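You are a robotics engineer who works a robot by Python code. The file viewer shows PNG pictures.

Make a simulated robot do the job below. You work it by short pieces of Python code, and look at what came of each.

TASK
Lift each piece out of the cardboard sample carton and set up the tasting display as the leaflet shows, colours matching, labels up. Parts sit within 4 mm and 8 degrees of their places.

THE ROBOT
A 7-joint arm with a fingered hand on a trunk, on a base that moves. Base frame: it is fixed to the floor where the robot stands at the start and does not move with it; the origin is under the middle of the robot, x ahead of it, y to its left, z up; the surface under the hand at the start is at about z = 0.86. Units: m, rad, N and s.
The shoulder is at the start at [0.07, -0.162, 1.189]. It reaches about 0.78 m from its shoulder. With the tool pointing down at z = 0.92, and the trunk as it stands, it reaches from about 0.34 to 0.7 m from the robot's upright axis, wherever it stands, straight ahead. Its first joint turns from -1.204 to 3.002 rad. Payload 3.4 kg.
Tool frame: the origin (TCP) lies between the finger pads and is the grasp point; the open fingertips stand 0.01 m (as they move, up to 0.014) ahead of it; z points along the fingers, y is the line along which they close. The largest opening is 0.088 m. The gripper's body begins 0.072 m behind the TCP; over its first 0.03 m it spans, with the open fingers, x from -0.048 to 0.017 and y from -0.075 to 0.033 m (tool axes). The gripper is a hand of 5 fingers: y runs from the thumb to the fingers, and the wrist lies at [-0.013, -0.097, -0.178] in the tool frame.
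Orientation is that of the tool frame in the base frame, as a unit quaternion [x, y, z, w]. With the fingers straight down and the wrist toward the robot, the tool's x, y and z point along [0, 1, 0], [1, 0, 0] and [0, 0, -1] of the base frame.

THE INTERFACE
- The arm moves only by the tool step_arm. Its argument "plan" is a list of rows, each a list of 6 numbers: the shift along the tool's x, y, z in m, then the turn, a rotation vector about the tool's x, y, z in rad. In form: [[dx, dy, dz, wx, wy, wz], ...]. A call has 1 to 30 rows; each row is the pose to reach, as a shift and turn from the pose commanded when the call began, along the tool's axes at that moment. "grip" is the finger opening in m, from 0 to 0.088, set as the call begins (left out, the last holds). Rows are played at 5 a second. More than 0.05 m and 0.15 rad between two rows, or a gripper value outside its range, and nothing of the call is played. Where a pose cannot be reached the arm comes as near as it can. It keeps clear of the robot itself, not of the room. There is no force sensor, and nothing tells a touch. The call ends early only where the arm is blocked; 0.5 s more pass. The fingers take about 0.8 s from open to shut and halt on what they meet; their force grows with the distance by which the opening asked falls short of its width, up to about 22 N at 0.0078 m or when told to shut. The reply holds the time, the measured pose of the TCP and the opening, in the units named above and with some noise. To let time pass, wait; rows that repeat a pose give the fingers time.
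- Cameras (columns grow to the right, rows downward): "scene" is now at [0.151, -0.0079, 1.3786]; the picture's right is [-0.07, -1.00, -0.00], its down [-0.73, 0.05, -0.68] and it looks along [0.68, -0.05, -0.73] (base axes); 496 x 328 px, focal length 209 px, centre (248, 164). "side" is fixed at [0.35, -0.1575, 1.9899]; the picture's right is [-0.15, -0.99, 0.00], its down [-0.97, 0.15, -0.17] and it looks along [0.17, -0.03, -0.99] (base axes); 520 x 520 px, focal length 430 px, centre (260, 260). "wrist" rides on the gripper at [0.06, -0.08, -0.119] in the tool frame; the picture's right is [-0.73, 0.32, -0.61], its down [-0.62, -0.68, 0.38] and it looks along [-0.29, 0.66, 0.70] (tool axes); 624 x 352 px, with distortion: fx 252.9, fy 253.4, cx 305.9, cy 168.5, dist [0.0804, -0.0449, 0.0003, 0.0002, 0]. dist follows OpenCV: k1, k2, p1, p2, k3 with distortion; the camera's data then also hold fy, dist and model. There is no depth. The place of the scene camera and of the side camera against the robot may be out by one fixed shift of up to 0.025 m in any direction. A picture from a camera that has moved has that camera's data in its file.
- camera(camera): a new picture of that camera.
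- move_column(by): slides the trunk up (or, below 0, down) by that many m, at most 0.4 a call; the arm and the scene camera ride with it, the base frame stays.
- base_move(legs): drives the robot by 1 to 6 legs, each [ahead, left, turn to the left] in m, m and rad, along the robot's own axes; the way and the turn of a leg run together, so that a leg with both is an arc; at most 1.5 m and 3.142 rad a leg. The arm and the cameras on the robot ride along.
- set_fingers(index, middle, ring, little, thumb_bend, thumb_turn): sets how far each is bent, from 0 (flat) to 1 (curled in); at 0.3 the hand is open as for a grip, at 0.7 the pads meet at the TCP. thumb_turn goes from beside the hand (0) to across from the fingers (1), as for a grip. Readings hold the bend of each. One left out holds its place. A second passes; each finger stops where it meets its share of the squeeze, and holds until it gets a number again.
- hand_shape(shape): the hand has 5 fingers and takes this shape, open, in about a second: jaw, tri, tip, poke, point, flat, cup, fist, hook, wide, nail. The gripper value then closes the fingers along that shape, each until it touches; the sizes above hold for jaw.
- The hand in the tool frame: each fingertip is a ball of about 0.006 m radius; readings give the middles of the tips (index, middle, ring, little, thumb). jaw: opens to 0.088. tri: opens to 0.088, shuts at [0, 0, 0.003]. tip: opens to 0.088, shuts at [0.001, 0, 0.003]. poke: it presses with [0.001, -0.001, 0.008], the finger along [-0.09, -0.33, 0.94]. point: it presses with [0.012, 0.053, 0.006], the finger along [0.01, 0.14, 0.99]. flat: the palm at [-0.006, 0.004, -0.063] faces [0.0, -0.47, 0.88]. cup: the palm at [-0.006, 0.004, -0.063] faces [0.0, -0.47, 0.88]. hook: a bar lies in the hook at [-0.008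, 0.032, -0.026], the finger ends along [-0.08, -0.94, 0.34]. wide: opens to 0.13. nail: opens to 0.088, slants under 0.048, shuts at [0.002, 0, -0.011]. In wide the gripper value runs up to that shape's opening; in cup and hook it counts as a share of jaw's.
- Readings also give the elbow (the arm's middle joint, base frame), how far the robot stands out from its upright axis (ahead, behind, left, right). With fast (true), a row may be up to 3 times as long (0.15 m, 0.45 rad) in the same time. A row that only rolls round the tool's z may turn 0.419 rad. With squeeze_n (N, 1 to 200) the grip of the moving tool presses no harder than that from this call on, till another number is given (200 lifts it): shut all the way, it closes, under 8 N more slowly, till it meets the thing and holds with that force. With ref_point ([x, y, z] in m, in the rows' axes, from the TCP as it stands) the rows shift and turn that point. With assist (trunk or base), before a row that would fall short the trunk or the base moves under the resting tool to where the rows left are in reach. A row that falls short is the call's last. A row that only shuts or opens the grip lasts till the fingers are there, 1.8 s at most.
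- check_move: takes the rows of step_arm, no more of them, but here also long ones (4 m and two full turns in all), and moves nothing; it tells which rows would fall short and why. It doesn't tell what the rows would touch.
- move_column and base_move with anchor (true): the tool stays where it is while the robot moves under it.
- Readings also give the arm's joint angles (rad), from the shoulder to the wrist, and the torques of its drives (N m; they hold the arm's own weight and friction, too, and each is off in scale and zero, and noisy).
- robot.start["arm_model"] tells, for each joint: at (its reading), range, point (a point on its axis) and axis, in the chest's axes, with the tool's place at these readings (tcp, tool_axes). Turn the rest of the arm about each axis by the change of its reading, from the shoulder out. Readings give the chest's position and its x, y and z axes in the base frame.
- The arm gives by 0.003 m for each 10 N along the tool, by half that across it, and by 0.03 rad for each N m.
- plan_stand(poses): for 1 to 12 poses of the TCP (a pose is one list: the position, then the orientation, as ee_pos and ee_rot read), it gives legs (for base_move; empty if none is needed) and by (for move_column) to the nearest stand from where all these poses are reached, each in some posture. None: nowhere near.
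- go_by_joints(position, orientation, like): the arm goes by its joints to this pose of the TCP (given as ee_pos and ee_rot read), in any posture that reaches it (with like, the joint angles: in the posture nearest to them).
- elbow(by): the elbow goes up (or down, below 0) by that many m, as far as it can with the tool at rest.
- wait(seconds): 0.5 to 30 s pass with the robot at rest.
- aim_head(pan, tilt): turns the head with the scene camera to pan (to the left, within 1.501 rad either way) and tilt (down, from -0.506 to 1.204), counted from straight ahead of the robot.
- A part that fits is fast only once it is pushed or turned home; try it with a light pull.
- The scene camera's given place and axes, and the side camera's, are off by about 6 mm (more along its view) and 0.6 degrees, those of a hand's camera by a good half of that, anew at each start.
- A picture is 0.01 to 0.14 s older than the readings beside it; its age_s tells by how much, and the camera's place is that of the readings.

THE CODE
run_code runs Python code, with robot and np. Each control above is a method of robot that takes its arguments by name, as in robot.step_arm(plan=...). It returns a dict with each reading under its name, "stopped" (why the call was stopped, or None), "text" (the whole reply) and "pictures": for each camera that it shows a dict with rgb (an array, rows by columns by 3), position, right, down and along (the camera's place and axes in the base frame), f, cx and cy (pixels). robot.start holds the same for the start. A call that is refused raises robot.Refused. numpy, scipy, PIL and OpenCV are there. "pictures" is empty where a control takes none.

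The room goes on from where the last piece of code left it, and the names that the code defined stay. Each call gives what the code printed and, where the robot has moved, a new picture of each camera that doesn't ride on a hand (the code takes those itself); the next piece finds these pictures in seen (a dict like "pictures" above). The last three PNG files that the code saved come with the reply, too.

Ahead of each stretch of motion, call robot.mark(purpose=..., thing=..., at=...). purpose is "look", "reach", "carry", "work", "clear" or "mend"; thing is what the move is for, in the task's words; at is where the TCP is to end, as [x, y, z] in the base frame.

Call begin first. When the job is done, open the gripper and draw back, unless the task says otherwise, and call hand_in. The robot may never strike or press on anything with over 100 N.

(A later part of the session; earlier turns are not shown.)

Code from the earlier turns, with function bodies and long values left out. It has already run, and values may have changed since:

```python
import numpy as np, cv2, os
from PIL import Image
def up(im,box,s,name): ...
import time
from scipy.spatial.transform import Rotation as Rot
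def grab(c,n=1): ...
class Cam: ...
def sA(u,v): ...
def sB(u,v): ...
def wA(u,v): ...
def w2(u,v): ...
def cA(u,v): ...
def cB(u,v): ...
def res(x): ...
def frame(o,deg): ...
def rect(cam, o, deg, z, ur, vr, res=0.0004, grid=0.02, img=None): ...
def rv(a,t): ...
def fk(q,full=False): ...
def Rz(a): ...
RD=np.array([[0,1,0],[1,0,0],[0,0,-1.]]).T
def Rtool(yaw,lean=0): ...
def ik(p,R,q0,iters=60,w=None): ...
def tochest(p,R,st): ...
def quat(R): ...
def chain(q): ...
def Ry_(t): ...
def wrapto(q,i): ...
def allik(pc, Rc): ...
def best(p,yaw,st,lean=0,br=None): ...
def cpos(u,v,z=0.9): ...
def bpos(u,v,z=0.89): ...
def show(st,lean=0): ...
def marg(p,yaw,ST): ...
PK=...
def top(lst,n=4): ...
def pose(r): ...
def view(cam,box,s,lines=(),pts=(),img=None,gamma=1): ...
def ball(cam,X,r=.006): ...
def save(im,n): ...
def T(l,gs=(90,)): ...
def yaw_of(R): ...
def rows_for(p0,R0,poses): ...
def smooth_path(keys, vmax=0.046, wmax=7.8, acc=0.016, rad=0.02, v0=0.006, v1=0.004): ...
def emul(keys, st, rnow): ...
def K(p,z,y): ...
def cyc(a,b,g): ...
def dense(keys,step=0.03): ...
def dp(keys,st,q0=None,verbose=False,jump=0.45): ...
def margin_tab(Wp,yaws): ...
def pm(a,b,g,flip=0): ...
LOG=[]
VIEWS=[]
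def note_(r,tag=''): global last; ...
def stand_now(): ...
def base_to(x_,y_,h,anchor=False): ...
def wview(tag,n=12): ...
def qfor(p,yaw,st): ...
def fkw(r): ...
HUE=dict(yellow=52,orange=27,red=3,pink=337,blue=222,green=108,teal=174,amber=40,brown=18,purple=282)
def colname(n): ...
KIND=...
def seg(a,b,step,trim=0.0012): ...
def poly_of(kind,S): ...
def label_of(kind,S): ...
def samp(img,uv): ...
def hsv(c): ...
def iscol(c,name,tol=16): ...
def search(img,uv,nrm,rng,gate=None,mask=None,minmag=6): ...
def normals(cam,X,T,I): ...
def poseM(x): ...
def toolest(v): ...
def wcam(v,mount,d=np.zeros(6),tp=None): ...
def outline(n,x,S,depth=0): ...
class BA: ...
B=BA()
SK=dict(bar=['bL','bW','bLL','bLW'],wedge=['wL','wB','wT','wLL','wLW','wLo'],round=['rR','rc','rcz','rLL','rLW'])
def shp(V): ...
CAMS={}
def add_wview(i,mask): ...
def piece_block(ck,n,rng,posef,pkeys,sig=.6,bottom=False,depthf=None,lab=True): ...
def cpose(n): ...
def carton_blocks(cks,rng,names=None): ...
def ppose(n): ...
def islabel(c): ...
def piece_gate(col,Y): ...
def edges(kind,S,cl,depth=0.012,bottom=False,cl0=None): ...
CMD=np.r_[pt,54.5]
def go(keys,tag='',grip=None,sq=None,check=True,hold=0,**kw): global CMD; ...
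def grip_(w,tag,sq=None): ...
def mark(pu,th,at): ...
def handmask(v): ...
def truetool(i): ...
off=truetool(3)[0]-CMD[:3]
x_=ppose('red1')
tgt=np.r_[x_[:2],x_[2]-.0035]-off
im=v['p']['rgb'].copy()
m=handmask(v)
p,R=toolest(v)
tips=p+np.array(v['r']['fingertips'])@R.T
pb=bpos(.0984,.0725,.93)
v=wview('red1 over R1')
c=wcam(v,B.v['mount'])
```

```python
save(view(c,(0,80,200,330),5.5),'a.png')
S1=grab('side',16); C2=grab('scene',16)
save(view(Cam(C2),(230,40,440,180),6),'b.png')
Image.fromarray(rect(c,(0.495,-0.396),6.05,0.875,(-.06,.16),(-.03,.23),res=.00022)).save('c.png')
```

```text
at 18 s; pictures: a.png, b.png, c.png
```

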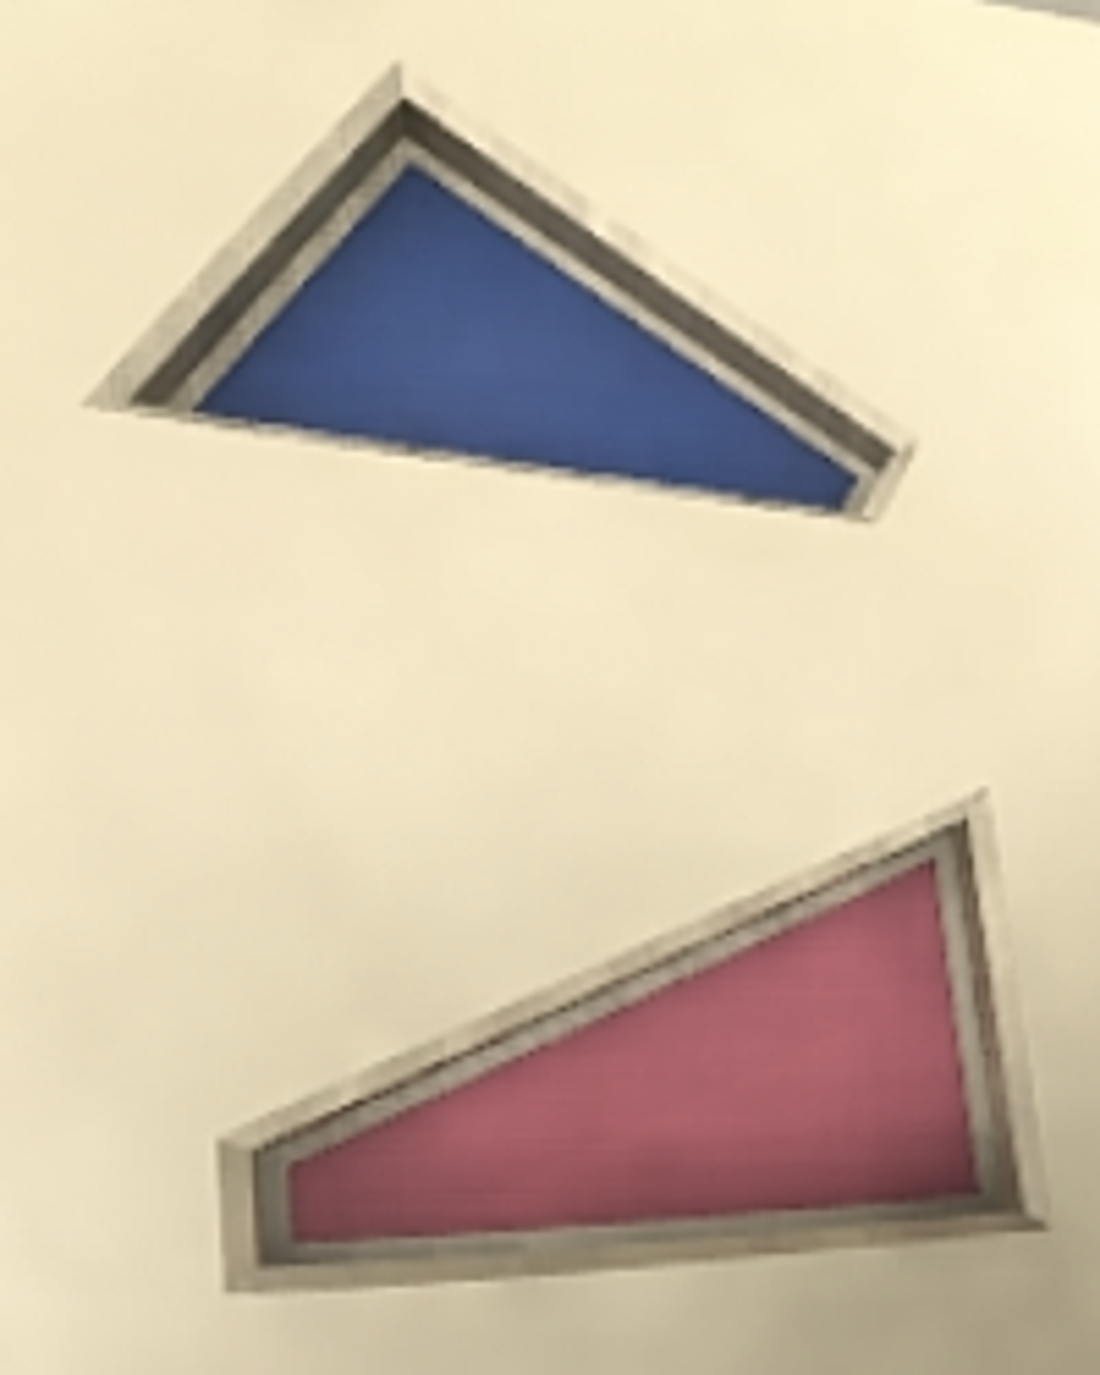

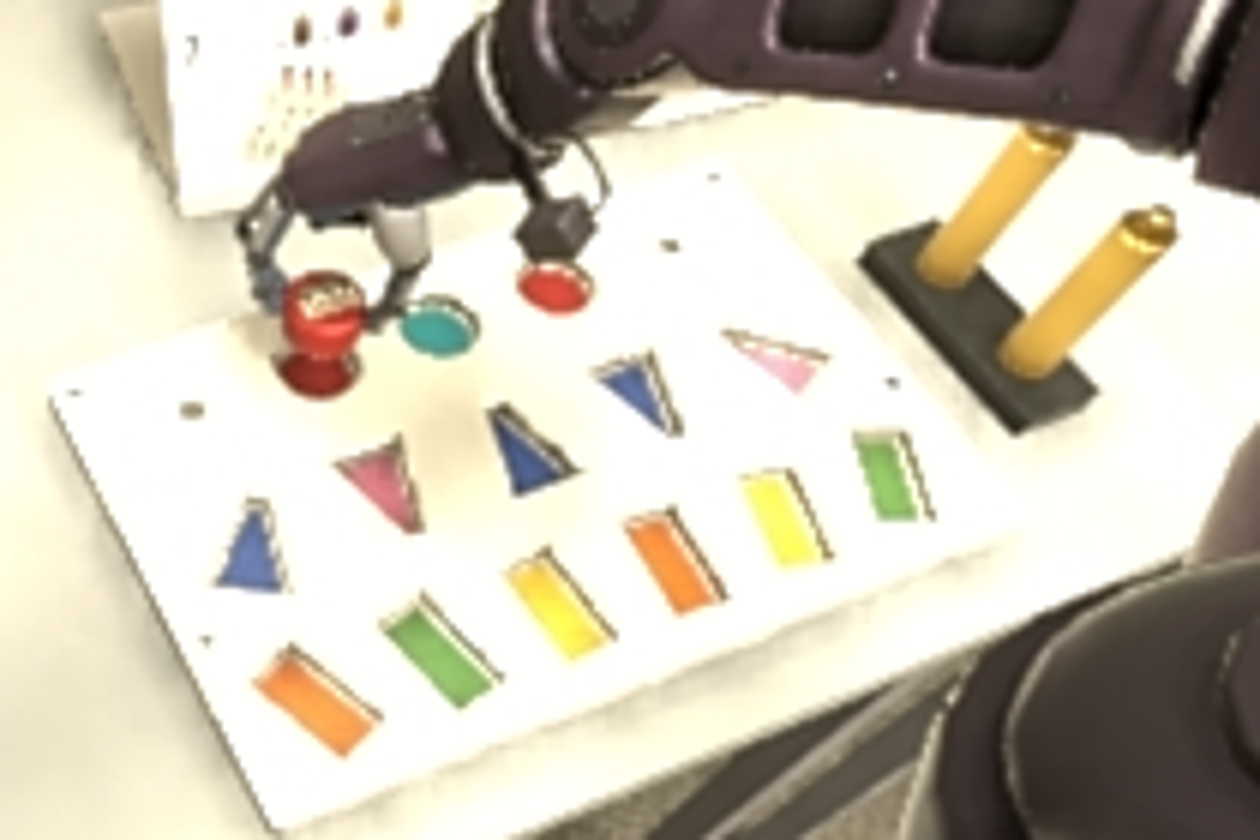

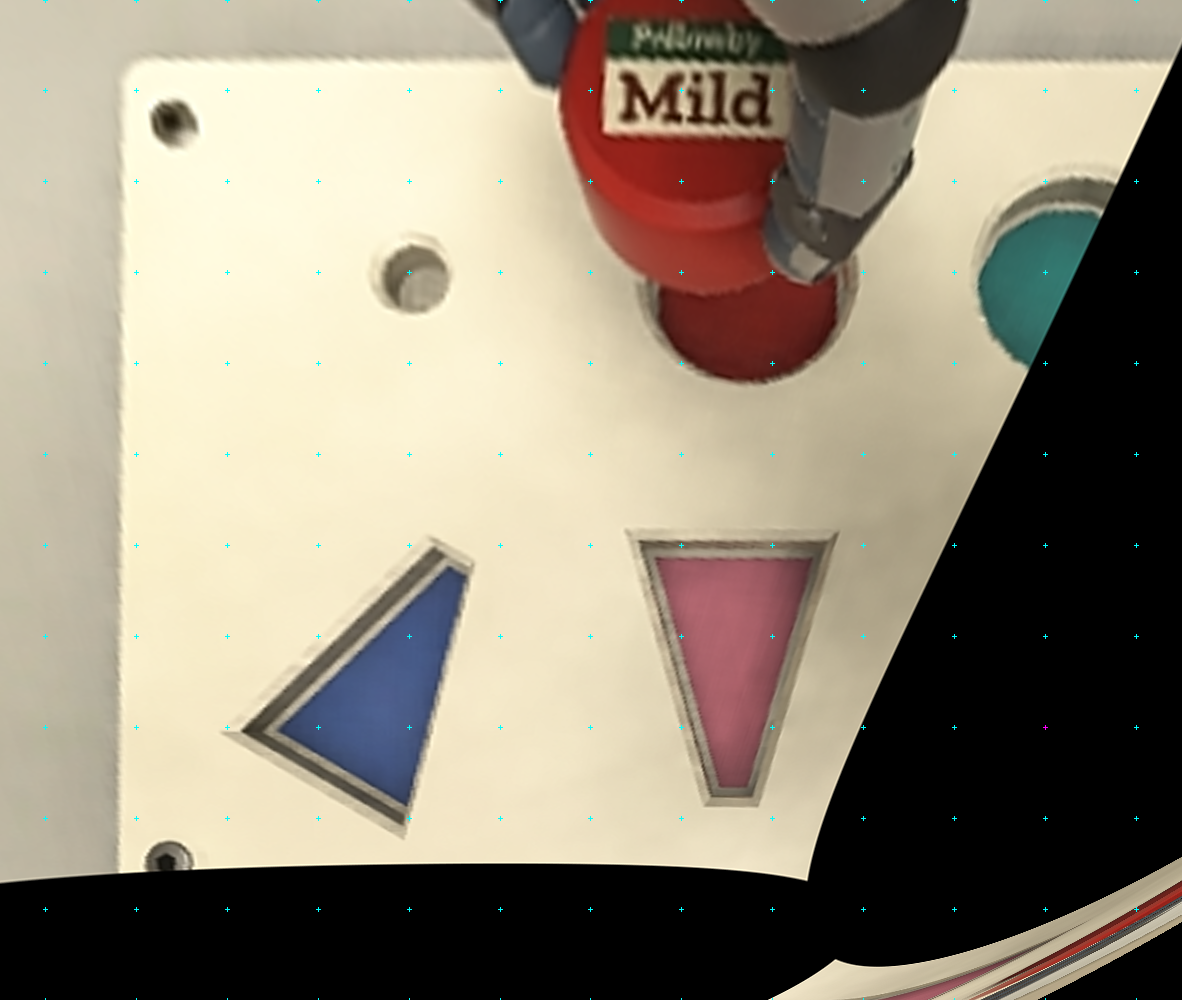

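```python
PKCOL=dict(R1='red',R2='teal',R3='red',W1='blue',W2='pink',W3='blue',W4='blue',W5='pink',B1='orange',B2='green',B3='yellow',B4='orange',B5='yellow',B6='green')
B.add('board',[.495,-.397,.875,np.radians(6.05)],[.006,.006,.004,.01])
B.add('pk',[.002,.0022,.007,.002],[.001,.001,.002,.001])   # bevel width, bevel depth, depth, colour inset
B.add('PW',[.0568,.0415,.0095],.002); B.add('PB',[.060,.032],.002); B.add('PR',[.0232],.002)
B.add('lay',[.0984,.0735,.012,.0763,-.079,.0655,np.radians(9),np.radians(30),.147],[.00001,.002,.002,.002,.002,.002,.02,.02,.002])
B.add('bedge',[.147,-.129,.212],.002)
for k in PK: B.add(k,[0,0,0],[.0003,.0003,.004])
def pklocal(k,V):
    l=V['lay']; i=int(k[1])
    if k[0]=='R': x=[l[0],l[1]*(2-i),0]
    elif k[0]=='W': x=[l[2],l[3]*(3-i),[-l[7],np.pi,0,np.pi,l[7]][i-1]]
    elif k[0]=='B': x=[l[4],l[5]*(3.5-i),l[6]*(3.5-i)]
    else: return np.array([l[0],l[8]*(3-2*i),0])
    return np.array(x)+V[k]
def pkpose(k,V=None):
    V=B.v if V is None else V; b=V['board']; x=pklocal(k,V); return np.r_[b[:3]+Rz(b[3])@[x[0],x[1],0],b[3]+x[2]]
def pkpts(k,V,off,z):
    # outline samples, outward normals (pocket frame)
    if k[0]=='R':
        t=np.linspace(0,2*np.pi,48,endpoint=False); n=np.stack([np.cos(t),np.sin(t),0*t],1); return n*(V['PR'][0]+off)+[0,0,z],n
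    if k[0]=='B': a,b=V['PB']/2; pg=np.array([[a,b],[-a,b],[-a,-b],[a,-b]]); ns=(14,7,14,7)
    else: L_,Bw,Tw=V['PW']/2; pg=np.array([[L_,Tw],[-L_,Bw],[-L_,-Bw],[L_,-Tw]]); ns=(14,9,14,2)
    P_=[];N_=[]
    for i in range(4):
        a,b=pg[i],pg[(i+1)%4]; e=(b-a)/np.linalg.norm(b-a); nn=np.array([e[1],-e[0],0]); s_,_=seg(np.r_[a,z],np.r_[b,z],ns[i],.006 if ns[i]>2 else .0035); P_.append(s_+nn*off); N_.append(np.tile(nn,(ns[i],1)))
    return np.concatenate(P_),np.concatenate(N_)
def pocket_block(ck,k,rng,sig=.6,extra=None,fine=True):
    camf,cks,img,mask=CAMS[ck]; col=PKCOL[k]
    if extra is not None: mask=extra if mask is None else mask|extra
    def model(V):
        p,R=poseM(pkpose(k,V)); cw_,cd,D,ci=V['pk']; out=[pkpts(k,V,o,z) for o,z in ((cw_,0),(0,-cd),(0,-D),(-ci,-D))]
        return camf(V),np.array([o[0] for o in out])@R.T+p,out[0][1]@R.T
    cam,X,N=model(B.v); q=(X[0]-cam.pos)@cam.R
    if q[:,2].min()<.03 or (np.abs(q[:,0]/q[:,2])>1.5).all() or (np.abs(q[:,1]/q[:,2])>.9).all(): return None
    T_=np.cross([0,0,1.],N); uv0,nr=normals(cam,X[1],T_,X[1]-N*.003); uv=cam.proj(X); t=((uv-uv0)*nr).sum(-1); i=np.arange(X.shape[1])
    sel=np.array([0,1,3])[np.argmin(t[[0,1,3]],0)]
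    ob,ok=search(img,uv[sel,i],nr,rng,lambda a,b:iscol(a,col,22)&(hsv(b)[...,1]<.33)&(hsv(b)[...,2]>.2),mask)
    S_l=[sel[ok]];I_l=[i[ok]];O_l=[ob[ok]]
    if fine and rng<=2:
        lum=lambda a:a.sum(-1); pale=lambda a:hsv(a)[...,1]<.33
        for e,cond,gate in ((1,(t[1]-t[2]>1.8)&(t[0]-t[1]>1.8),lambda a,b:pale(b)&pale(a)&(lum(b)>lum(a)*1.1)),(2,(t[1]-t[2]>1.8)&(t[2]-t[3]>1.8),lambda a,b:pale(b)&(lum(a)>lum(b)*1.05)),(0,(t[0]-t[1]>1.8)&(t[0]-t[3]>1.8),lambda a,b:pale(b)&pale(a))):
            ob,ok=search(img,uv[e],nr,min(rng,1.25),gate,mask,minmag=5); ok&=cond; S_l.append(np.full(ok.sum(),e)); I_l.append(i[ok]); O_l.append(ob[ok])
    sel,ii,ob=np.concatenate(S_l),np.concatenate(I_l),np.concatenate(O_l)
    if len(ii)<6: return None
    def f(V):
        cam,X,_=model(V); return ((cam.proj(X[sel,ii])-ob)*nr[ii]).sum(1)
    f.ob=ob; f.ck=ck; f.n=k
    return (f,cks+['board','pk','lay',k,'P'+k[0]],sig)
def bedge_block(ck,rng,sig=1.0,extra=None):
    camf,cks,img,mask=CAMS[ck]
    if extra is not None: mask=extra if mask is None else mask|extra
    def model(V):
        a,b,h=V['bedge']; p,R=poseM(V['board']); pg=np.array([[a,h,0],[b,h,0],[b,-h,0],[a,-h,0]]); o=[seg(pg[i],pg[(i+1)%4],30,.01) for i in range(4)]
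        return camf(V),np.concatenate([x[0] for x in o])@R.T+p,np.concatenate([x[1] for x in o])@R.T
    cam,X,T_=model(B.v); N=np.cross(T_,[0,0,1.]); q=(X-cam.pos)@cam.R; vis=(q[:,2]>.03)&(np.abs(q[:,0]/q[:,2])<1.4)&(np.abs(q[:,1]/q[:,2])<.8)&(((cam.pos-X)*N).sum(1)<0)
    if vis.sum()<5: return None
    ii=np.where(vis)[0]; uv,nr=normals(cam,X[ii],T_[ii],X[ii]-N[ii]*.003)
    ob,ok=search(img,uv,nr,rng,lambda a,b:(hsv(a)[...,1]<.3)&(hsv(b)[...,1]<.3)&(hsv(b)[...,2]>.35)&(a.sum(-1)>b.sum(-1)*1.05),mask)
    if ok.sum()<5: return None
    def f(V):
        cam,X,_=model(V); return ((cam.proj(X[ii[ok]])-ob[ok])*nr[ok]).sum(1)
    f.ob=ob[ok]; f.ck=ck; f.n='edge'
    return (f,cks+['board','bedge'],sig)
def pklines(k):
    p,R=poseM(pkpose(k)); cw_,cd,D,ci=B.v['pk']; L_=[]
    for o,z in ((cw_,0),(0,-cd),(-ci,-D)):
        a=pkpts(k,B.v,o,z)[0]; L_.append(np.r_[a,a[:1]]@R.T+p)
    return L_
iv=len(VIEWS)-1; add_wview(iv,handmask(VIEWS[iv])); print(iv)
PM=np.zeros((352,624),np.uint8); cv2.circle(PM,(293,225),41,1,-1); EXTRA={iv:PM>0}; FILLED={iv:[],'s':[],'c':[]}
def board_blocks(cks,rng):
    bl=[]
    for ck in cks:
        far=isinstance(ck,str) or ck<2
        bl+=[pocket_block(ck,k,min(rng,2) if far else rng,1.2 if far else .6,EXTRA.get(ck),fine=not far) for k in PK if k not in FILLED.get(ck,[])]
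        bl.append(bedge_block(ck,min(rng,2) if far else rng,1.5 if far else 1.,EXTRA.get(ck)))
    return [b for b in bl if b]
BK=['board','pk','PW','PB','PR','lay','bedge','side','scene']+list(PK)
t0=time.time()
for rng,free,cks in ((6,['board'],[iv]),(3,['board'],[iv]),(2,BK,[iv,'s']),(1.5,BK,[iv,'s'])):
    bl=board_blocks(cks,rng)+(carton_blocks(['s'],1.5) if 's' in cks else [])
    for it in range(2): rr=B.step(bl,free,c=max(1,rng/2))
    print(rng,np.median(np.abs(np.concatenate(rr))),B.v['board'],time.time()-t0)
for k in BK[:8]: print(k,B.v[k],B.sd[k]*1e3)
def dots(im,box,s,bl,ck):
    for f,_,_ in bl:
        if f.ck==ck:
            for o in f.ob: cv2.circle(im,tuple(np.round((o-box[:2])*s).astype(int)),2,(255,0,255),-1)
    return im
c=CAMS[iv][0](B.v); box=(0,70,340,352)
save(dots(view(c,box,4,sum([pklines(k) for k in ('W1','W2','R1','R2')],[])),box,4,bl,iv),'a.png')
box=(245,180,445,335); save(dots(view(CAMS['s'][0](B.v),box,6,sum([pklines(k)[:1] for k in PK],[])),box,6,bl,'s'),'b.png')
```

```text
6
6 0.5789689671088443 [ 0.4966 -0.4003  0.8735  0.1056] 0.1458113193511963
3 0.39016465253122 [ 0.4963 -0.4019  0.8738  0.1026] 0.25241923332214355
2 0.2877908047112496 [ 0.4968 -0.4028  0.8731  0.1022] 2.731529474258423
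1.5 0.2662648432503605 [ 0.4967 -0.4034  0.8736  0.1016] 5.292762041091919
board [ 0.4967 -0.4034  0.8736  0.1016] [0.489  0.3425 0.7426 1.7026]
pk [0.002  0.0018 0.0078 0.0022] [0.1121 0.3188 0.3559 0.0965]
PW [0.0575 0.0411 0.0089] [0.3018 0.3982 0.3324]
PB [0.0607 0.0328] [0.7935 0.6045]
PR [0.0229] [0.1758]
lay [ 0.0984  0.0738  0.012   0.0773 -0.0808  0.0668  0.1557  0.5261  0.147 ] [ 0.01    0.4488  0.4566  0.3319  0.6511  0.2418 10.1379  6.1723  2.    ]
bedge [ 0.1464 -0.132   0.2123] [0.5172 0.9277 0.8333]
side [-0.0031  0.0073 -0.0121 -0.0033  0.0137 -0.0025] [5.606  3.0868 1.2048 2.6484 5.0675 0.908 ]
at 18 s; pictures: a.png, b.png
```

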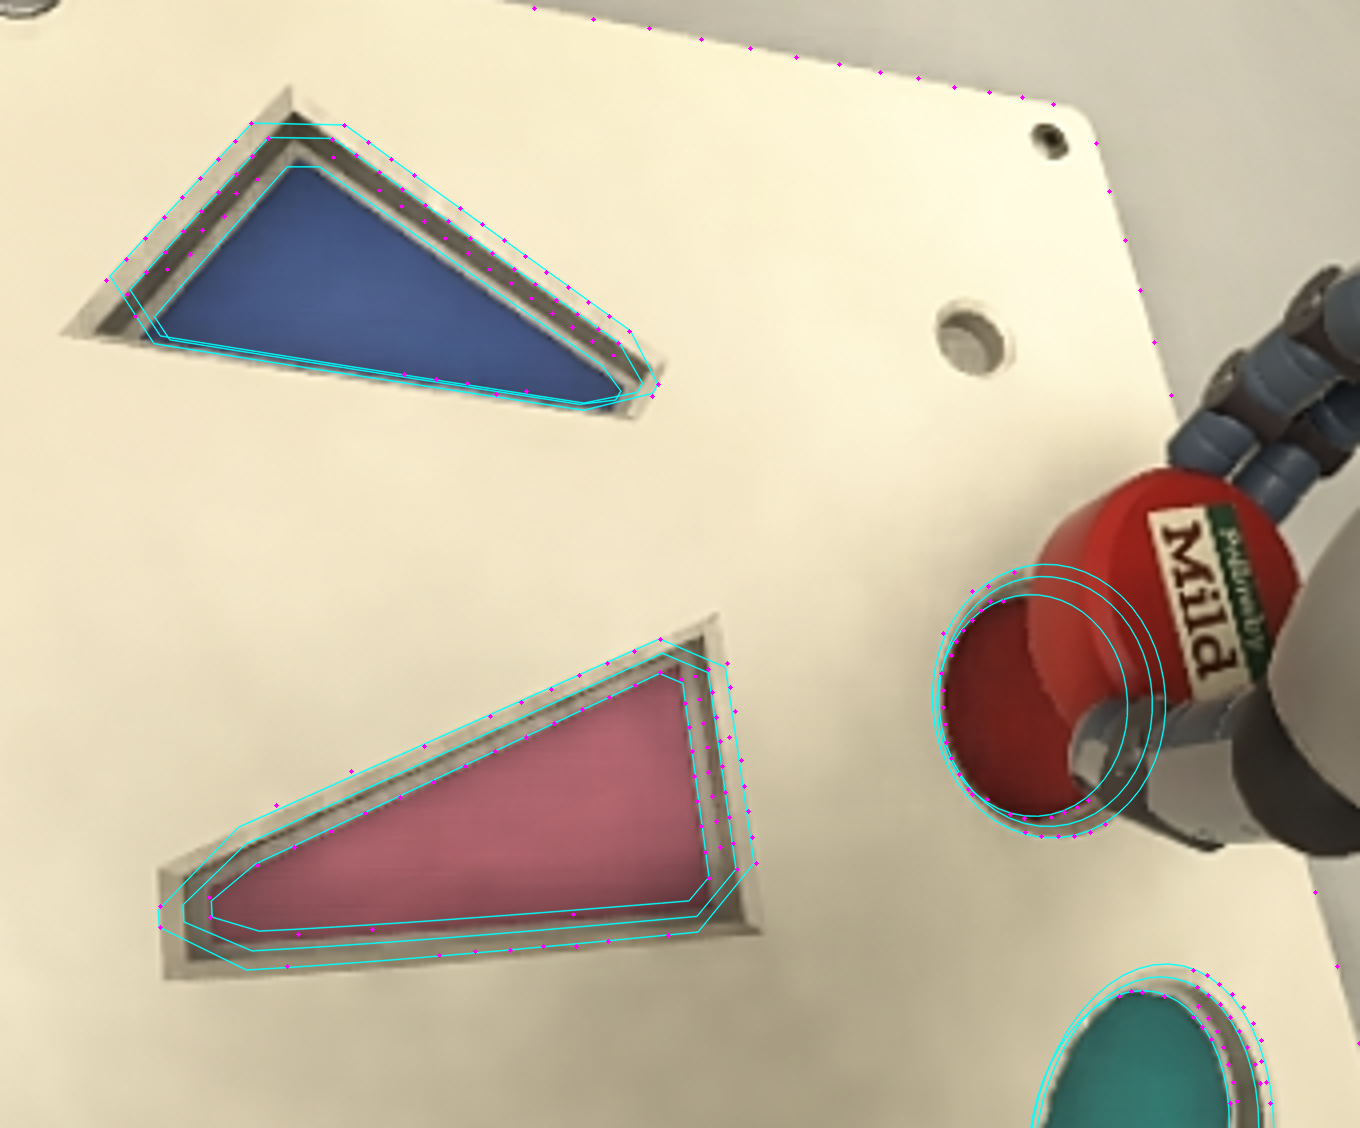

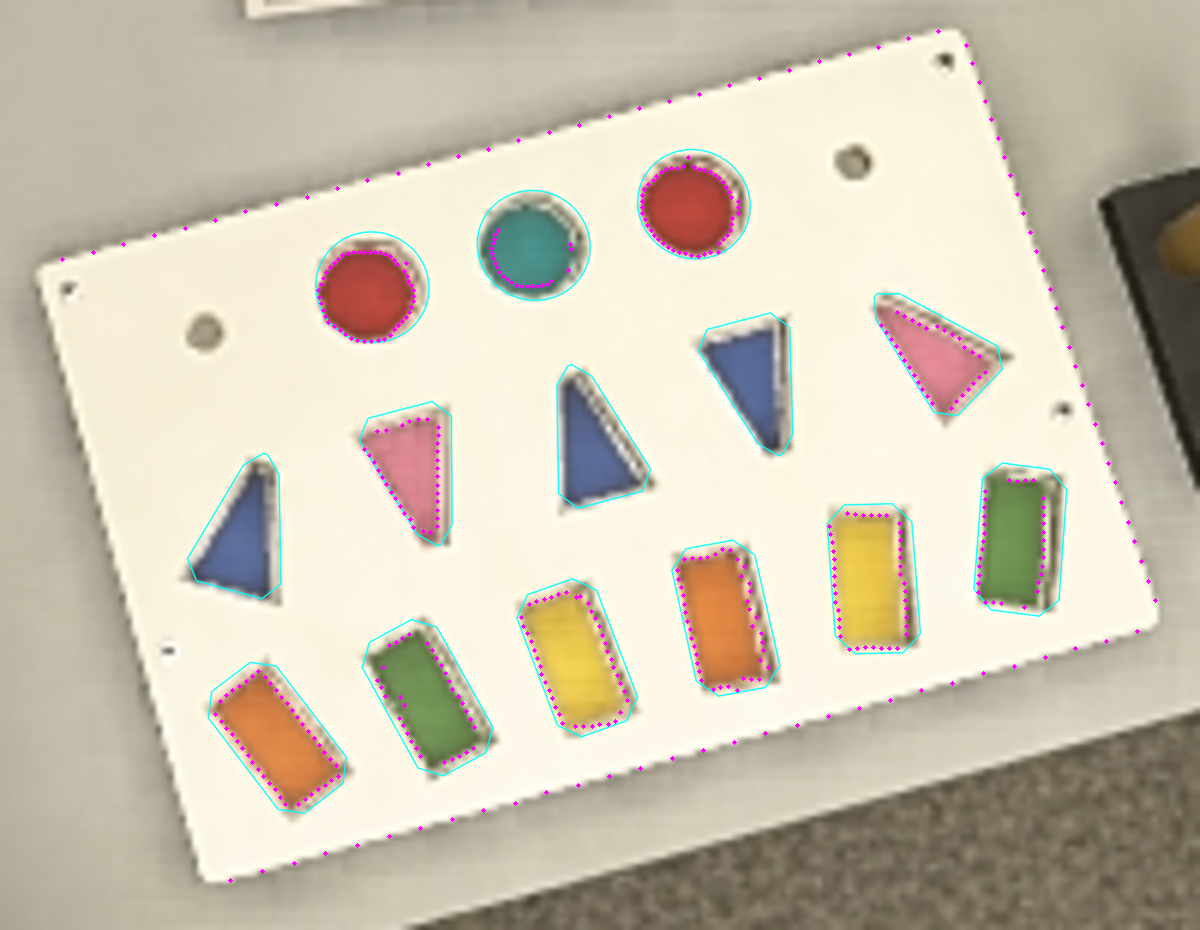

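```python
def iscol(c,name,tol=16):
    h=hsv(c); d=np.abs((h[...,0]-HUE[name]+180)%360-180); return (d<tol)&(h[...,1]>(.42 if name in('yellow','orange','amber') else .3))&(h[...,2]>.08)
def ispale(c):
    h=hsv(c); return (h[...,1]<.2)|((h[...,1]<.40)&(h[...,0]>25)&(h[...,0]<70))
def pocket_block(ck,k,rng,sig=.6,extra=None,fine=True):
    camf,cks,img,mask=CAMS[ck]; col=PKCOL[k]
    if extra is not None: mask=extra if mask is None else mask|extra
    def model(V):
        p,R=poseM(pkpose(k,V)); cw_,cd,D,ci=V['pk']; out=[pkpts(k,V,o,z) for o,z in ((cw_,0),(0,-cd),(0,-D),(-ci,-D))]
        return camf(V),np.array([o[0] for o in out])@R.T+p,out[0][1]@R.T
    cam,X,N=model(B.v); q=(X[0]-cam.pos)@cam.R
    if q[:,2].min()<.03 or (np.abs(q[:,0]/q[:,2])>1.5).all() or (np.abs(q[:,1]/q[:,2])>.9).all(): return None
    T_=np.cross([0,0,1.],N); uv0,nr=normals(cam,X[1],T_,X[1]-N*.003); uv=cam.proj(X); t=((uv-uv0)*nr).sum(-1); i=np.arange(X.shape[1])
    sel=np.array([0,1,3])[np.argmin(t[[0,1,3]],0)]
    ob,ok=search(img,uv[sel,i],nr,rng,lambda a,b:iscol(a,col,22)&ispale(b)&(hsv(b)[...,2]>.2),mask)
    S_l=[sel[ok]];I_l=[i[ok]];O_l=[ob[ok]]
    if fine and rng<=2:
        lum=lambda a:a.sum(-1); pale=ispale
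        for e,cond,gate in ((1,(t[1]-t[2]>1.8)&(t[0]-t[1]>1.8),lambda a,b:pale(b)&pale(a)&(lum(b)>lum(a)*1.1)),(2,(t[1]-t[2]>1.8)&(t[2]-t[3]>1.8),lambda a,b:pale(b)&(lum(a)>lum(b)*1.05)),(0,(t[0]-t[1]>1.8)&(t[0]-t[3]>1.8),lambda a,b:pale(b)&pale(a))):
            ob,ok=search(img,uv[e],nr,min(rng,1.25),gate,mask,minmag=5); ok&=cond; S_l.append(np.full(ok.sum(),e)); I_l.append(i[ok]); O_l.append(ob[ok])
    sel,ii,ob=np.concatenate(S_l),np.concatenate(I_l),np.concatenate(O_l)
    if len(ii)<6: return None
    def f(V):
        cam,X,_=model(V); return ((cam.proj(X[sel,ii])-ob)*nr[ii]).sum(1)
    f.ob=ob; f.ck=ck; f.n=k
    return (f,cks+['board','pk','lay',k,'P'+k[0]],sig)
for k in SK: B.add('H'+k,.024,.004)
HELD={}
def ttool(V,i):
    p,R=VIEWS[i]['tp']; d=V['d%d'%i]; return p+d[:3],Rot.from_rotvec(d[3:]).as_matrix()@R
def hpose(i):
    def f(V):
        p,R=ttool(V,i); R=R@RD.T; hp,hR=poseM(V['h%d'%i]); return p+R@hp,R@hR   # h: in the upright hand frame (x to the fingers, y left, z up)
    return f
def held_block(i,rng,**kw):
    k=KIND[colname(HELD[i])]
    return piece_block(i,HELD[i],rng,hpose(i),['h%d'%i,'H'+k],bottom=True,depthf=lambda V:V['H'+k][0],**kw)
HELD[iv]='red1'; B.add('h%d'%iv,[0,0,.0,np.radians(-45),0,0],[.003,.003,.002,.1,.05,.05]); B.v['Sround'][:3]=[.0218,.003,.003]
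t0=time.time()
for rng in (5,3,2):
    bl=[held_block(iv,rng)]
    for it in range(3): rr=B.step(bl,['h%d'%iv,'Hround'],c=max(1,rng/2))
for rng in (2,1.5):
    bl=board_blocks([iv,'s'],rng)+carton_blocks([0,1,2,3,'s'],1.5)+[held_block(iv,rng)]
    for it in range(2): rr=B.step(bl,None)
    print(rng,np.median(np.abs(np.concatenate(rr))),time.time()-t0)
for k in BK[:8]+['mount','Sround','Sbar','Swedge','zround','Hround','h%d'%iv,'d%d'%iv]: print(k,B.v[k],B.sd[k]*1e3)
def hlines(i):
    p,R=hpose(i)(B.v); k=KIND[colname(HELD[i])]; S=shp(B.v)
    return [l@R.T+p for l in outline(HELD[i],np.zeros(4),S,B.v['H'+k][0]-(S['rcz'] if k=='round' else 0))]
c=CAMS[iv][0](B.v); box=(0,70,340,352)
save(dots(view(c,box,4,sum([pklines(k) for k in ('W1','W2','R1','R2')],[])),box,4,bl,iv),'a.png')
box=(225,175,335,290); save(dots(view(c,box,10,hlines(iv),gamma=.7),box,10,bl,iv),'b.png')
```

```text
2 0.20628869785332582 8.108251810073853
1.5 0.1914243321476434 16.951675176620483
board [ 0.4975 -0.4035  0.8749  0.1053] [1.1465 1.0406 1.8185 2.2208]
pk [0.0018 0.0025 0.01   0.0021] [0.0781 0.2407 0.2576 0.0629]
PW [0.0578 0.0418 0.0089] [0.2708 0.3    0.2337]
PB [0.0605 0.0315] [0.778  0.5546]
PR [0.0229] [0.1366]
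lay [ 0.0984  0.0743  0.0113  0.0776 -0.0803  0.0668  0.1567  0.5261  0.147 ] [0.01   0.4252 0.459  0.3158 0.6501 0.2689 9.4716 5.2769 2.    ]
bedge [ 0.1458 -0.1319  0.2128] [0.496  0.8835 0.8188]
side [-0.0064  0.0027 -0.0112  0.0001  0.0098 -0.0016] [5.6725 4.3258 2.3855 3.5188 5.123  1.4851]
mount [ 0.0043 -0.0019 -0.0012 -0.0008 -0.0044  0.0024] [0.8271 0.844  1.6322 1.5205 1.3066 1.7332]
Sround [0.0216 0.0023 0.0026 0.0283 0.0176] [0.0663 0.1001 0.1644 0.1602 0.1999]
Sbar [0.0574 0.0295 0.036  0.0198] [0.1751 0.0911 0.161  0.1322]
Swedge [ 0.0541  0.0376  0.0077  0.0266  0.0151 -0.0096] [0.3546 0.2736 0.3392 0.2692 0.2337 0.2178]
zround [0.903] [1.7119]
Hround [0.0216] [0.9301]
h6 [-0.0011  0.0008 -0.0004 -0.7903  0.0201 -0.0004] [ 1.3508  0.982   1.6291 22.2215 12.7128 21.2242]
d6 [-0.0004  0.0006 -0.      0.0006  0.      0.0002] [0.5642 0.5514 0.5916 1.3789 1.4055 1.3577]
at 18 s; pictures: a.png, b.png
```

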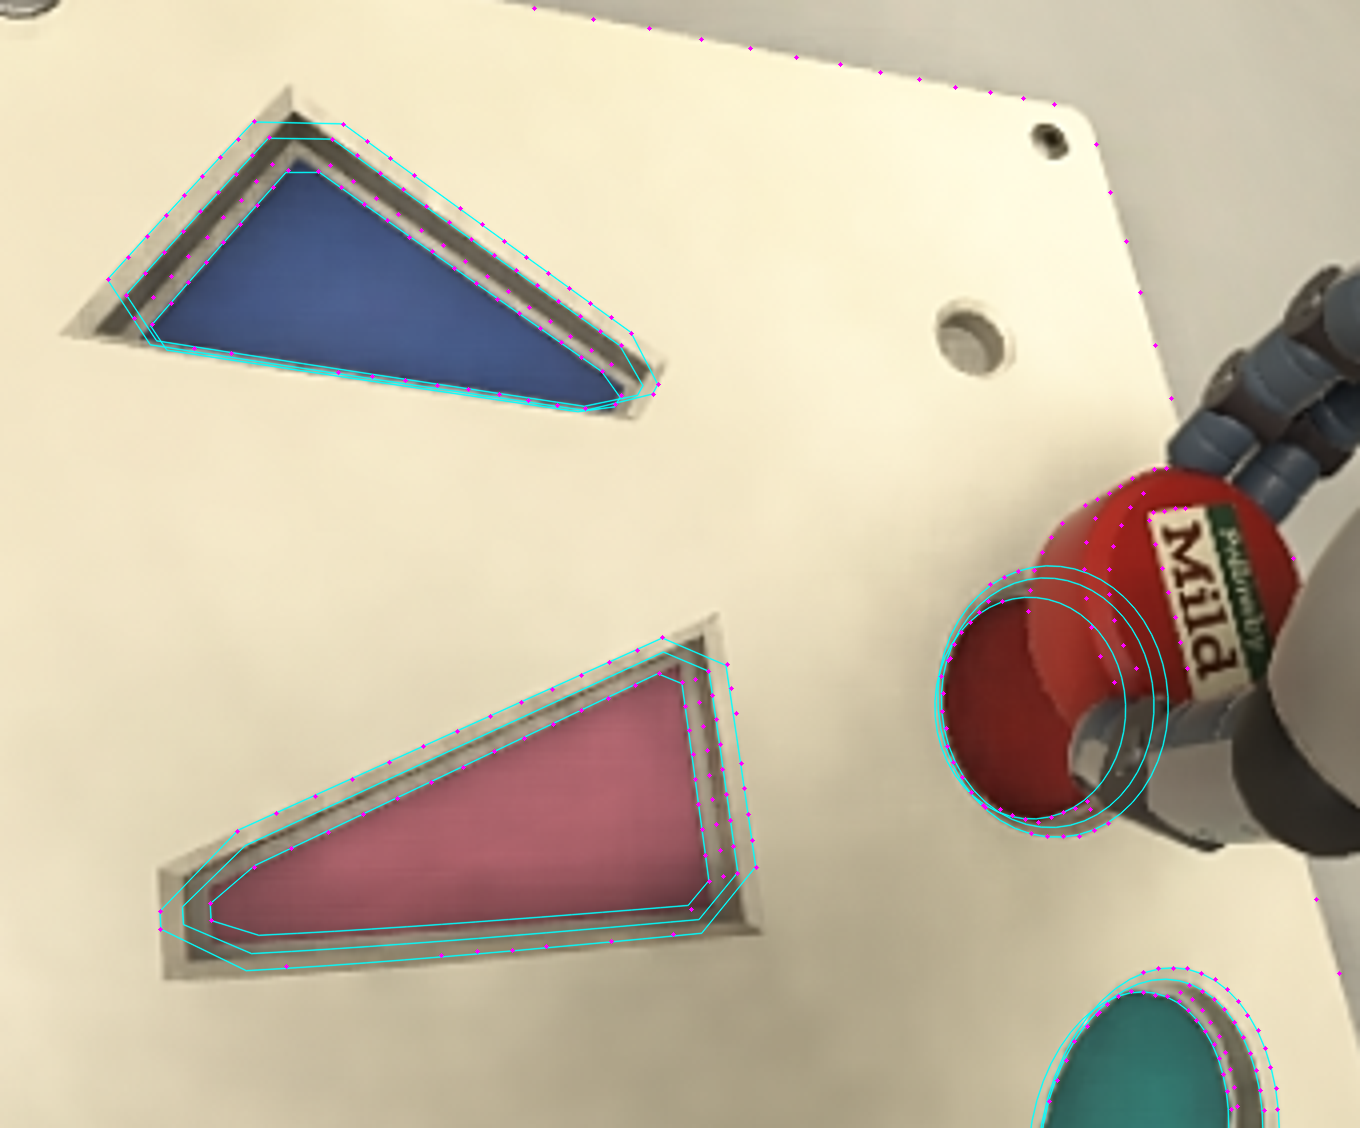

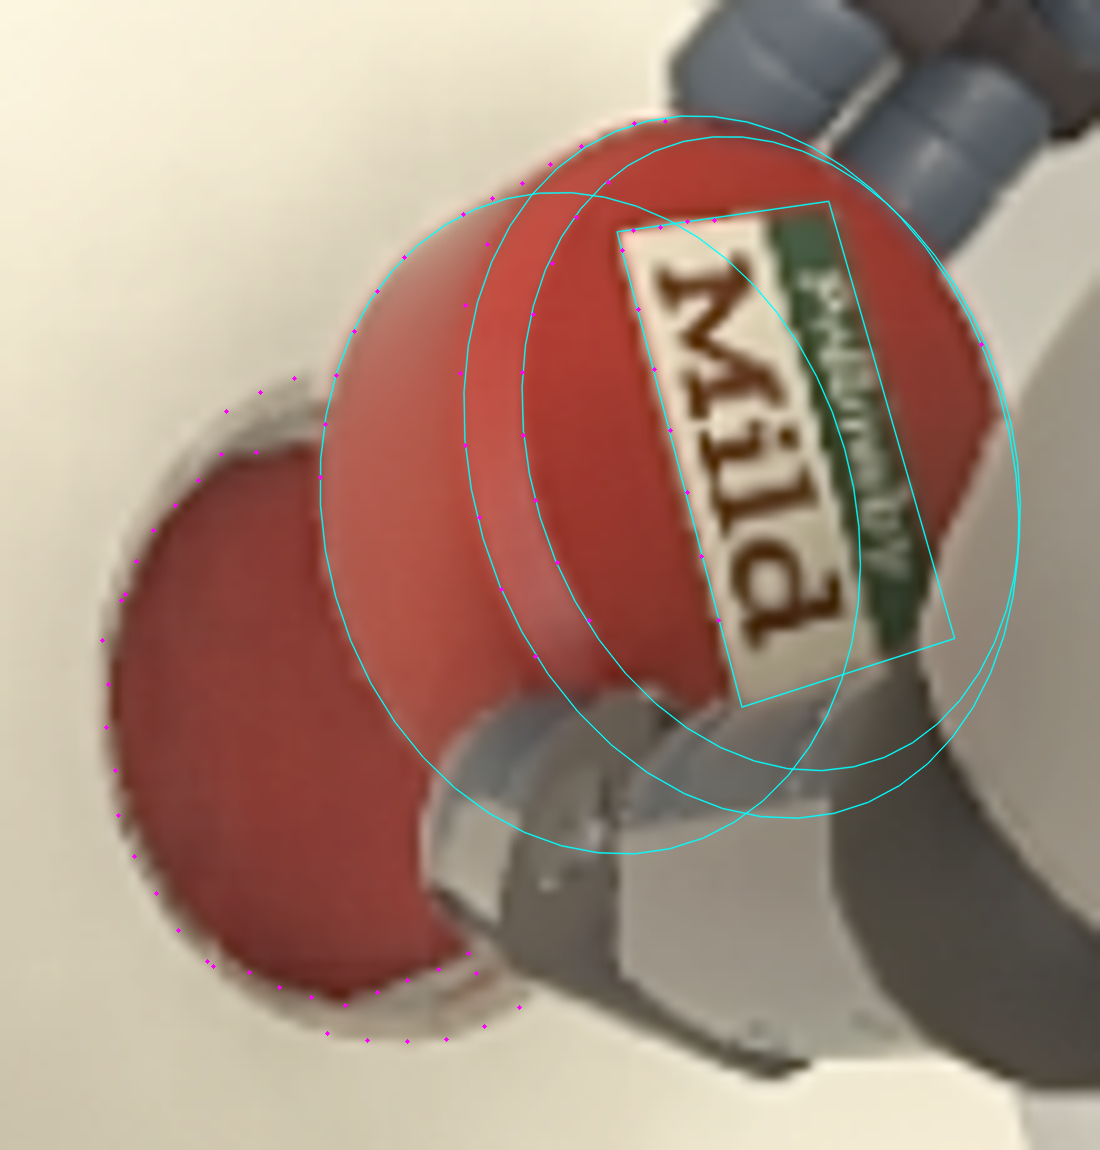

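```python
def handmask(v,fingers=True):
    c=wcam(v,B.v['mount'],tp=(np.zeros(3),np.eye(3))); tp=np.array(v['r']['fingertips']); M=np.zeros((352,624),np.uint8)
    def hull(pts): cv2.fillConvexPoly(M,cv2.convexHull(np.round(np.concatenate(pts)).astype(np.int32)),1)
    cv2.fillPoly(M,[np.array([(360,140),(368,120),(385,112),(410,116),(624,140),(624,352),(462,352),(440,305),(398,250),(385,175),(362,160)])],1)
    hull([c.proj(ball(c,tp[4]+[.001,0,.005],.0075)),c.proj(ball(c,tp[4]+[0,-.005,-.012],.009)),np.array([(310,250),(316,238),(335,286),(356,278)])])
    hull([np.array([(314,240),(324,215),(343,191),(365,176),(390,168),(402,250),(352,282),(314,262)])])
    if fingers:
        for i in (0,1): hull([c.proj(ball(c,tp[i]+[0,-.001,.004],.0075)),c.proj(ball(c,tp[i]+[0,.006,-.012],.009)),np.array([(372,118),(365,165)])])
    return M>0
def heldmask(i):
    c=CAMS[i][0](B.v); M=np.zeros((352,624),np.uint8); uv=c.proj(np.concatenate(hlines(i)))
    cv2.fillConvexPoly(M,cv2.convexHull(np.round(uv).astype(np.int32)),1); return cv2.dilate(M,np.ones((5,5)))>0
DONE=[]
def offs(i,k):
    hp,hR=hpose(i)(B.v); kind=KIND[colname(HELD[i])]; H=B.v['H'+kind][0]; bot=hp+hR@[0,0,-H]; t=pkpose(k)
    dy=(np.degrees(t[3]-np.arctan2(hR[1,0],hR[0,0]))+180)%360-180
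    return bot,t,dy,np.degrees(hR[:2,2])
def measure(n,k,h0,tag,show=True,sig=(.003,.003,.002,.1,.05,.05),name='a.png',rngs=(5,3,2,1.5)):
    v=wview(tag); i=len(VIEWS)-1; v['cmd']=CMD.copy(); add_wview(i,handmask(v,False)); HELD[i]=n; B.add('h%d'%i,h0,sig); FILLED[i]=list(DONE)
    for rng in rngs:
        bl=[held_block(i,rng)]
        for it in range(2): B.step(bl,['h%d'%i],c=max(1,rng/2))
    EXTRA[i]=heldmask(i)|handmask(v); d=B.prior['d%d'%i]; B.prior['d%d'%i]=(d[0],np.array([.0015]*3+[.002]*3))
    for rng in (4,2,1.5):
        bb=board_blocks([i],rng)
        for it in range(2): rr=B.step(bb,['d%d'%i],c=max(1,rng/2))
    B.prior['d%d'%i]=d
    bot,t,dy,tilt=offs(i,k)
    print(f'view {i}: h',np.round(B.v['h%d'%i][:3]*1e3,1),np.round(np.degrees(B.v['h%d'%i][3:]),1),'n',len(bl[0][0].ob),'res',np.round(np.median(np.abs(bl[0][0](B.v))),2),'| d',np.round(B.v['d%d'%i]*1e3,1),'n',sum(len(b[0].ob) for b in bb),'res',np.round(np.median(np.abs(np.concatenate(rr))),2))
    print('   pocket-piece mm',np.round((t[:3]-bot)*1e3,2),'dyaw',round(dy,2),'tilt',np.round(tilt,1),'true-cmd',np.round((ttool(B.v,i)[0]-CMD[:3])*1e3,1))
    if show:
        c=CAMS[i][0](B.v); box=(200,140,360,320)
        save(np.concatenate([view(c,box,4.5,gamma=.75),dots(view(c,box,4.5,hlines(i)+[(l,(0,255,0)) for l in pklines(k)[:2]],gamma=.75),box,4.5,bl+bb,i)],1),name)
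    return i
def aim(i,k,useyaw=True):
    # commanded pose that puts the piece's bottom on the pocket's middle at rim height
    bot,t,dy,tilt=offs(i,k); tp=ttool(B.v,i)[0]; cmd=VIEWS[i]['cmd']
    if not useyaw: dy=0
    nb=tp+Rz(np.radians(dy))@(bot-tp)
    return np.r_[cmd[:3]+t[:3]-nb,cmd[3]+dy],t[2]+(cmd[2]-tp[2])
VIEWS[iv]['cmd']=CMD.copy(); print(offs(iv,'R1'))
a,zb=aim(iv,'R1',False); print(a,zb)
go([a+[0,0,.012,0],a+[0,0,.003,0]],'rim',vmax=.02,rad=.006)
i2=measure('red1','R1',B.v['h%d'%iv],'red1 at rim')
```

```text
(array([ 0.5832, -0.3136,  0.9086]), array([ 0.5875, -0.3193,  0.8749,  0.1053]), np.float64(0.24710400477690087), array([ 0.9938, -0.5585]))
[ 0.5895 -0.3193  0.8964 51.    ] 0.8743720745903089
rim: t=18.7 p=[ 0.5905 -0.3198  0.8994] yaw=50.99 tilt=[-0.18 -0.18] w=0.0372 q=[ 1.04  1.21 -1.52  1.45  1.95 -0.58 -0.83] stop=None
   rows 3 ee-cmd [ 1.  -0.5  0. ] fk-cmd [ 0.3 -0.1  1.2] dyaw -0.02 chest z 1.2688
view 7: h [-1.7  1.5  0.2] [-47.3   1.    0.5] n 60 res 0.18 | d [-0.6  0.8  1.   0.4 -0.8  0. ] n 319 res 0.16
   pocket-piece mm [ 0.74 -0.07 -4.72] dyaw 2.23 tilt [ 1.2 -0.1] true-cmd [-0.   0.4  1.6]
at 19 s; pictures: scene, side, a.png
```

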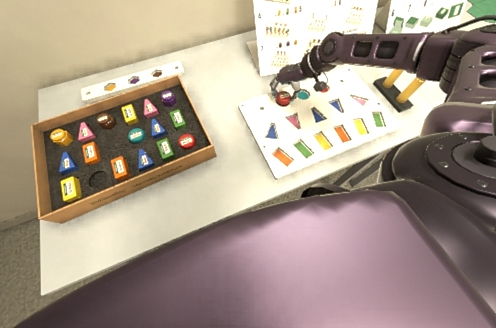

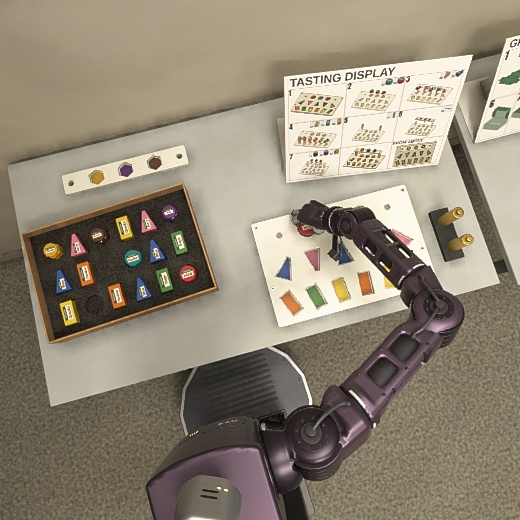

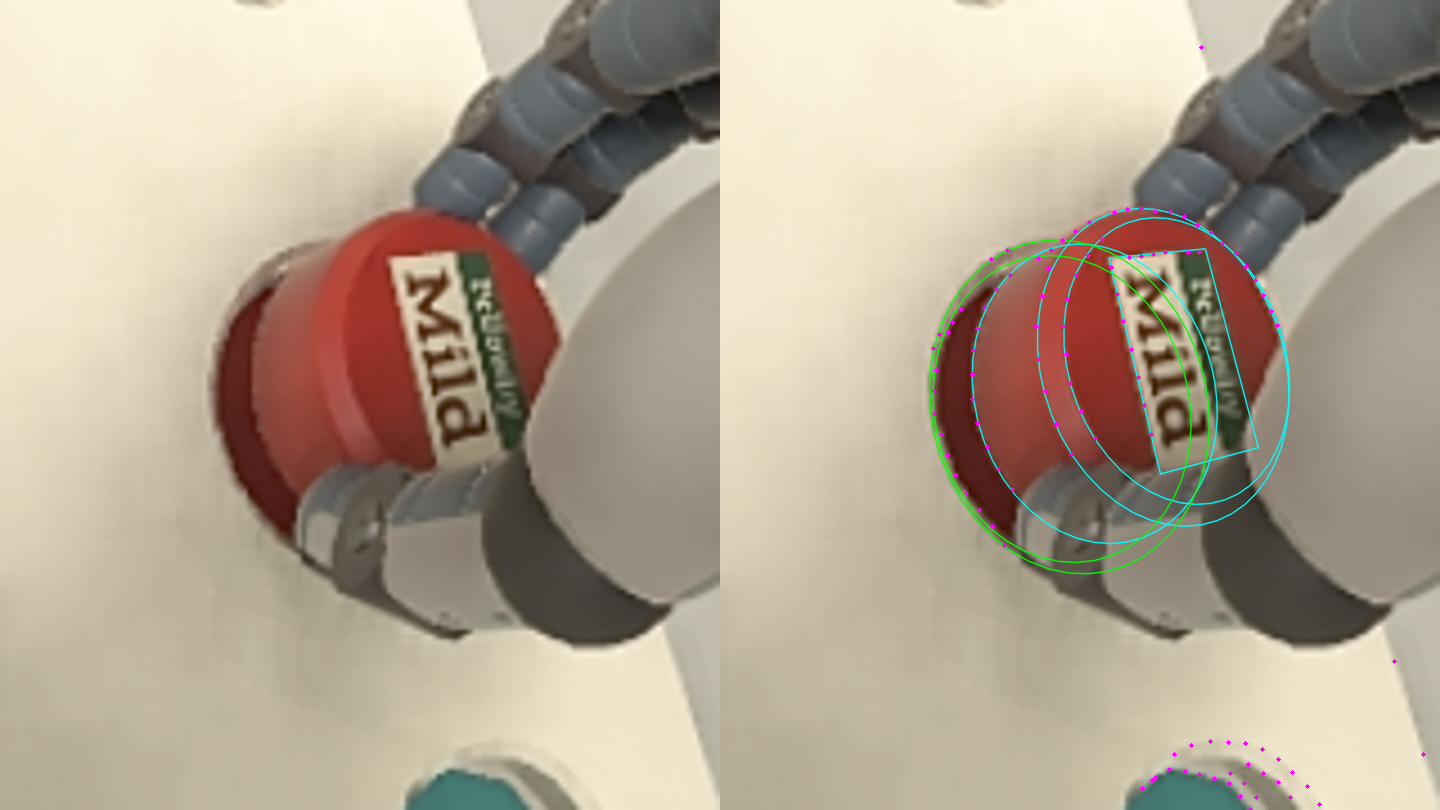

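```python
a,zb=aim(i2,'R1',False); a[:2]=(a[:2]+CMD[:2])/2
go([[a[0],a[1],zb+.0142,a[3]]],'in',vmax=.008); print(last['joint torques'],LOG[-2][1]['joint torques'])
i3=measure('red1','R1',B.v['h%d'%i2],'red1 in')
```

```text
in: t=19.6 p=[ 0.5901 -0.3206  0.8878] yaw=50.99 tilt=[-0.18 -0.18] w=0.0375 q=[ 1.01  1.19 -1.52  1.42  1.96 -0.56 -0.87] stop=None
   rows 2 ee-cmd [ 0.3 -1.3  0.3] fk-cmd [-0.2  0.7  1.6] dyaw 0.05 chest z 1.2688
[7.72, 4.57, 4.67, 0.21, 0.32, 0.3, -0.02] [7.7, 4.34, 4.84, 0.12, 0.31, 0.37, -0.04]
view 8: h [-1.8  1.4  0.3] [-47.7   0.4   0.3] n 63 res 0.13 | d [-0.7  1.1  0.8  0.7 -0.6  0.8] n 300 res 0.16
   pocket-piece mm [ 0.65 -0.14  7.03] dyaw 2.71 tilt [0.6 0.2] true-cmd [-0.5  0.7  1.7]
at 20 s; pictures: scene, side, a.png
```

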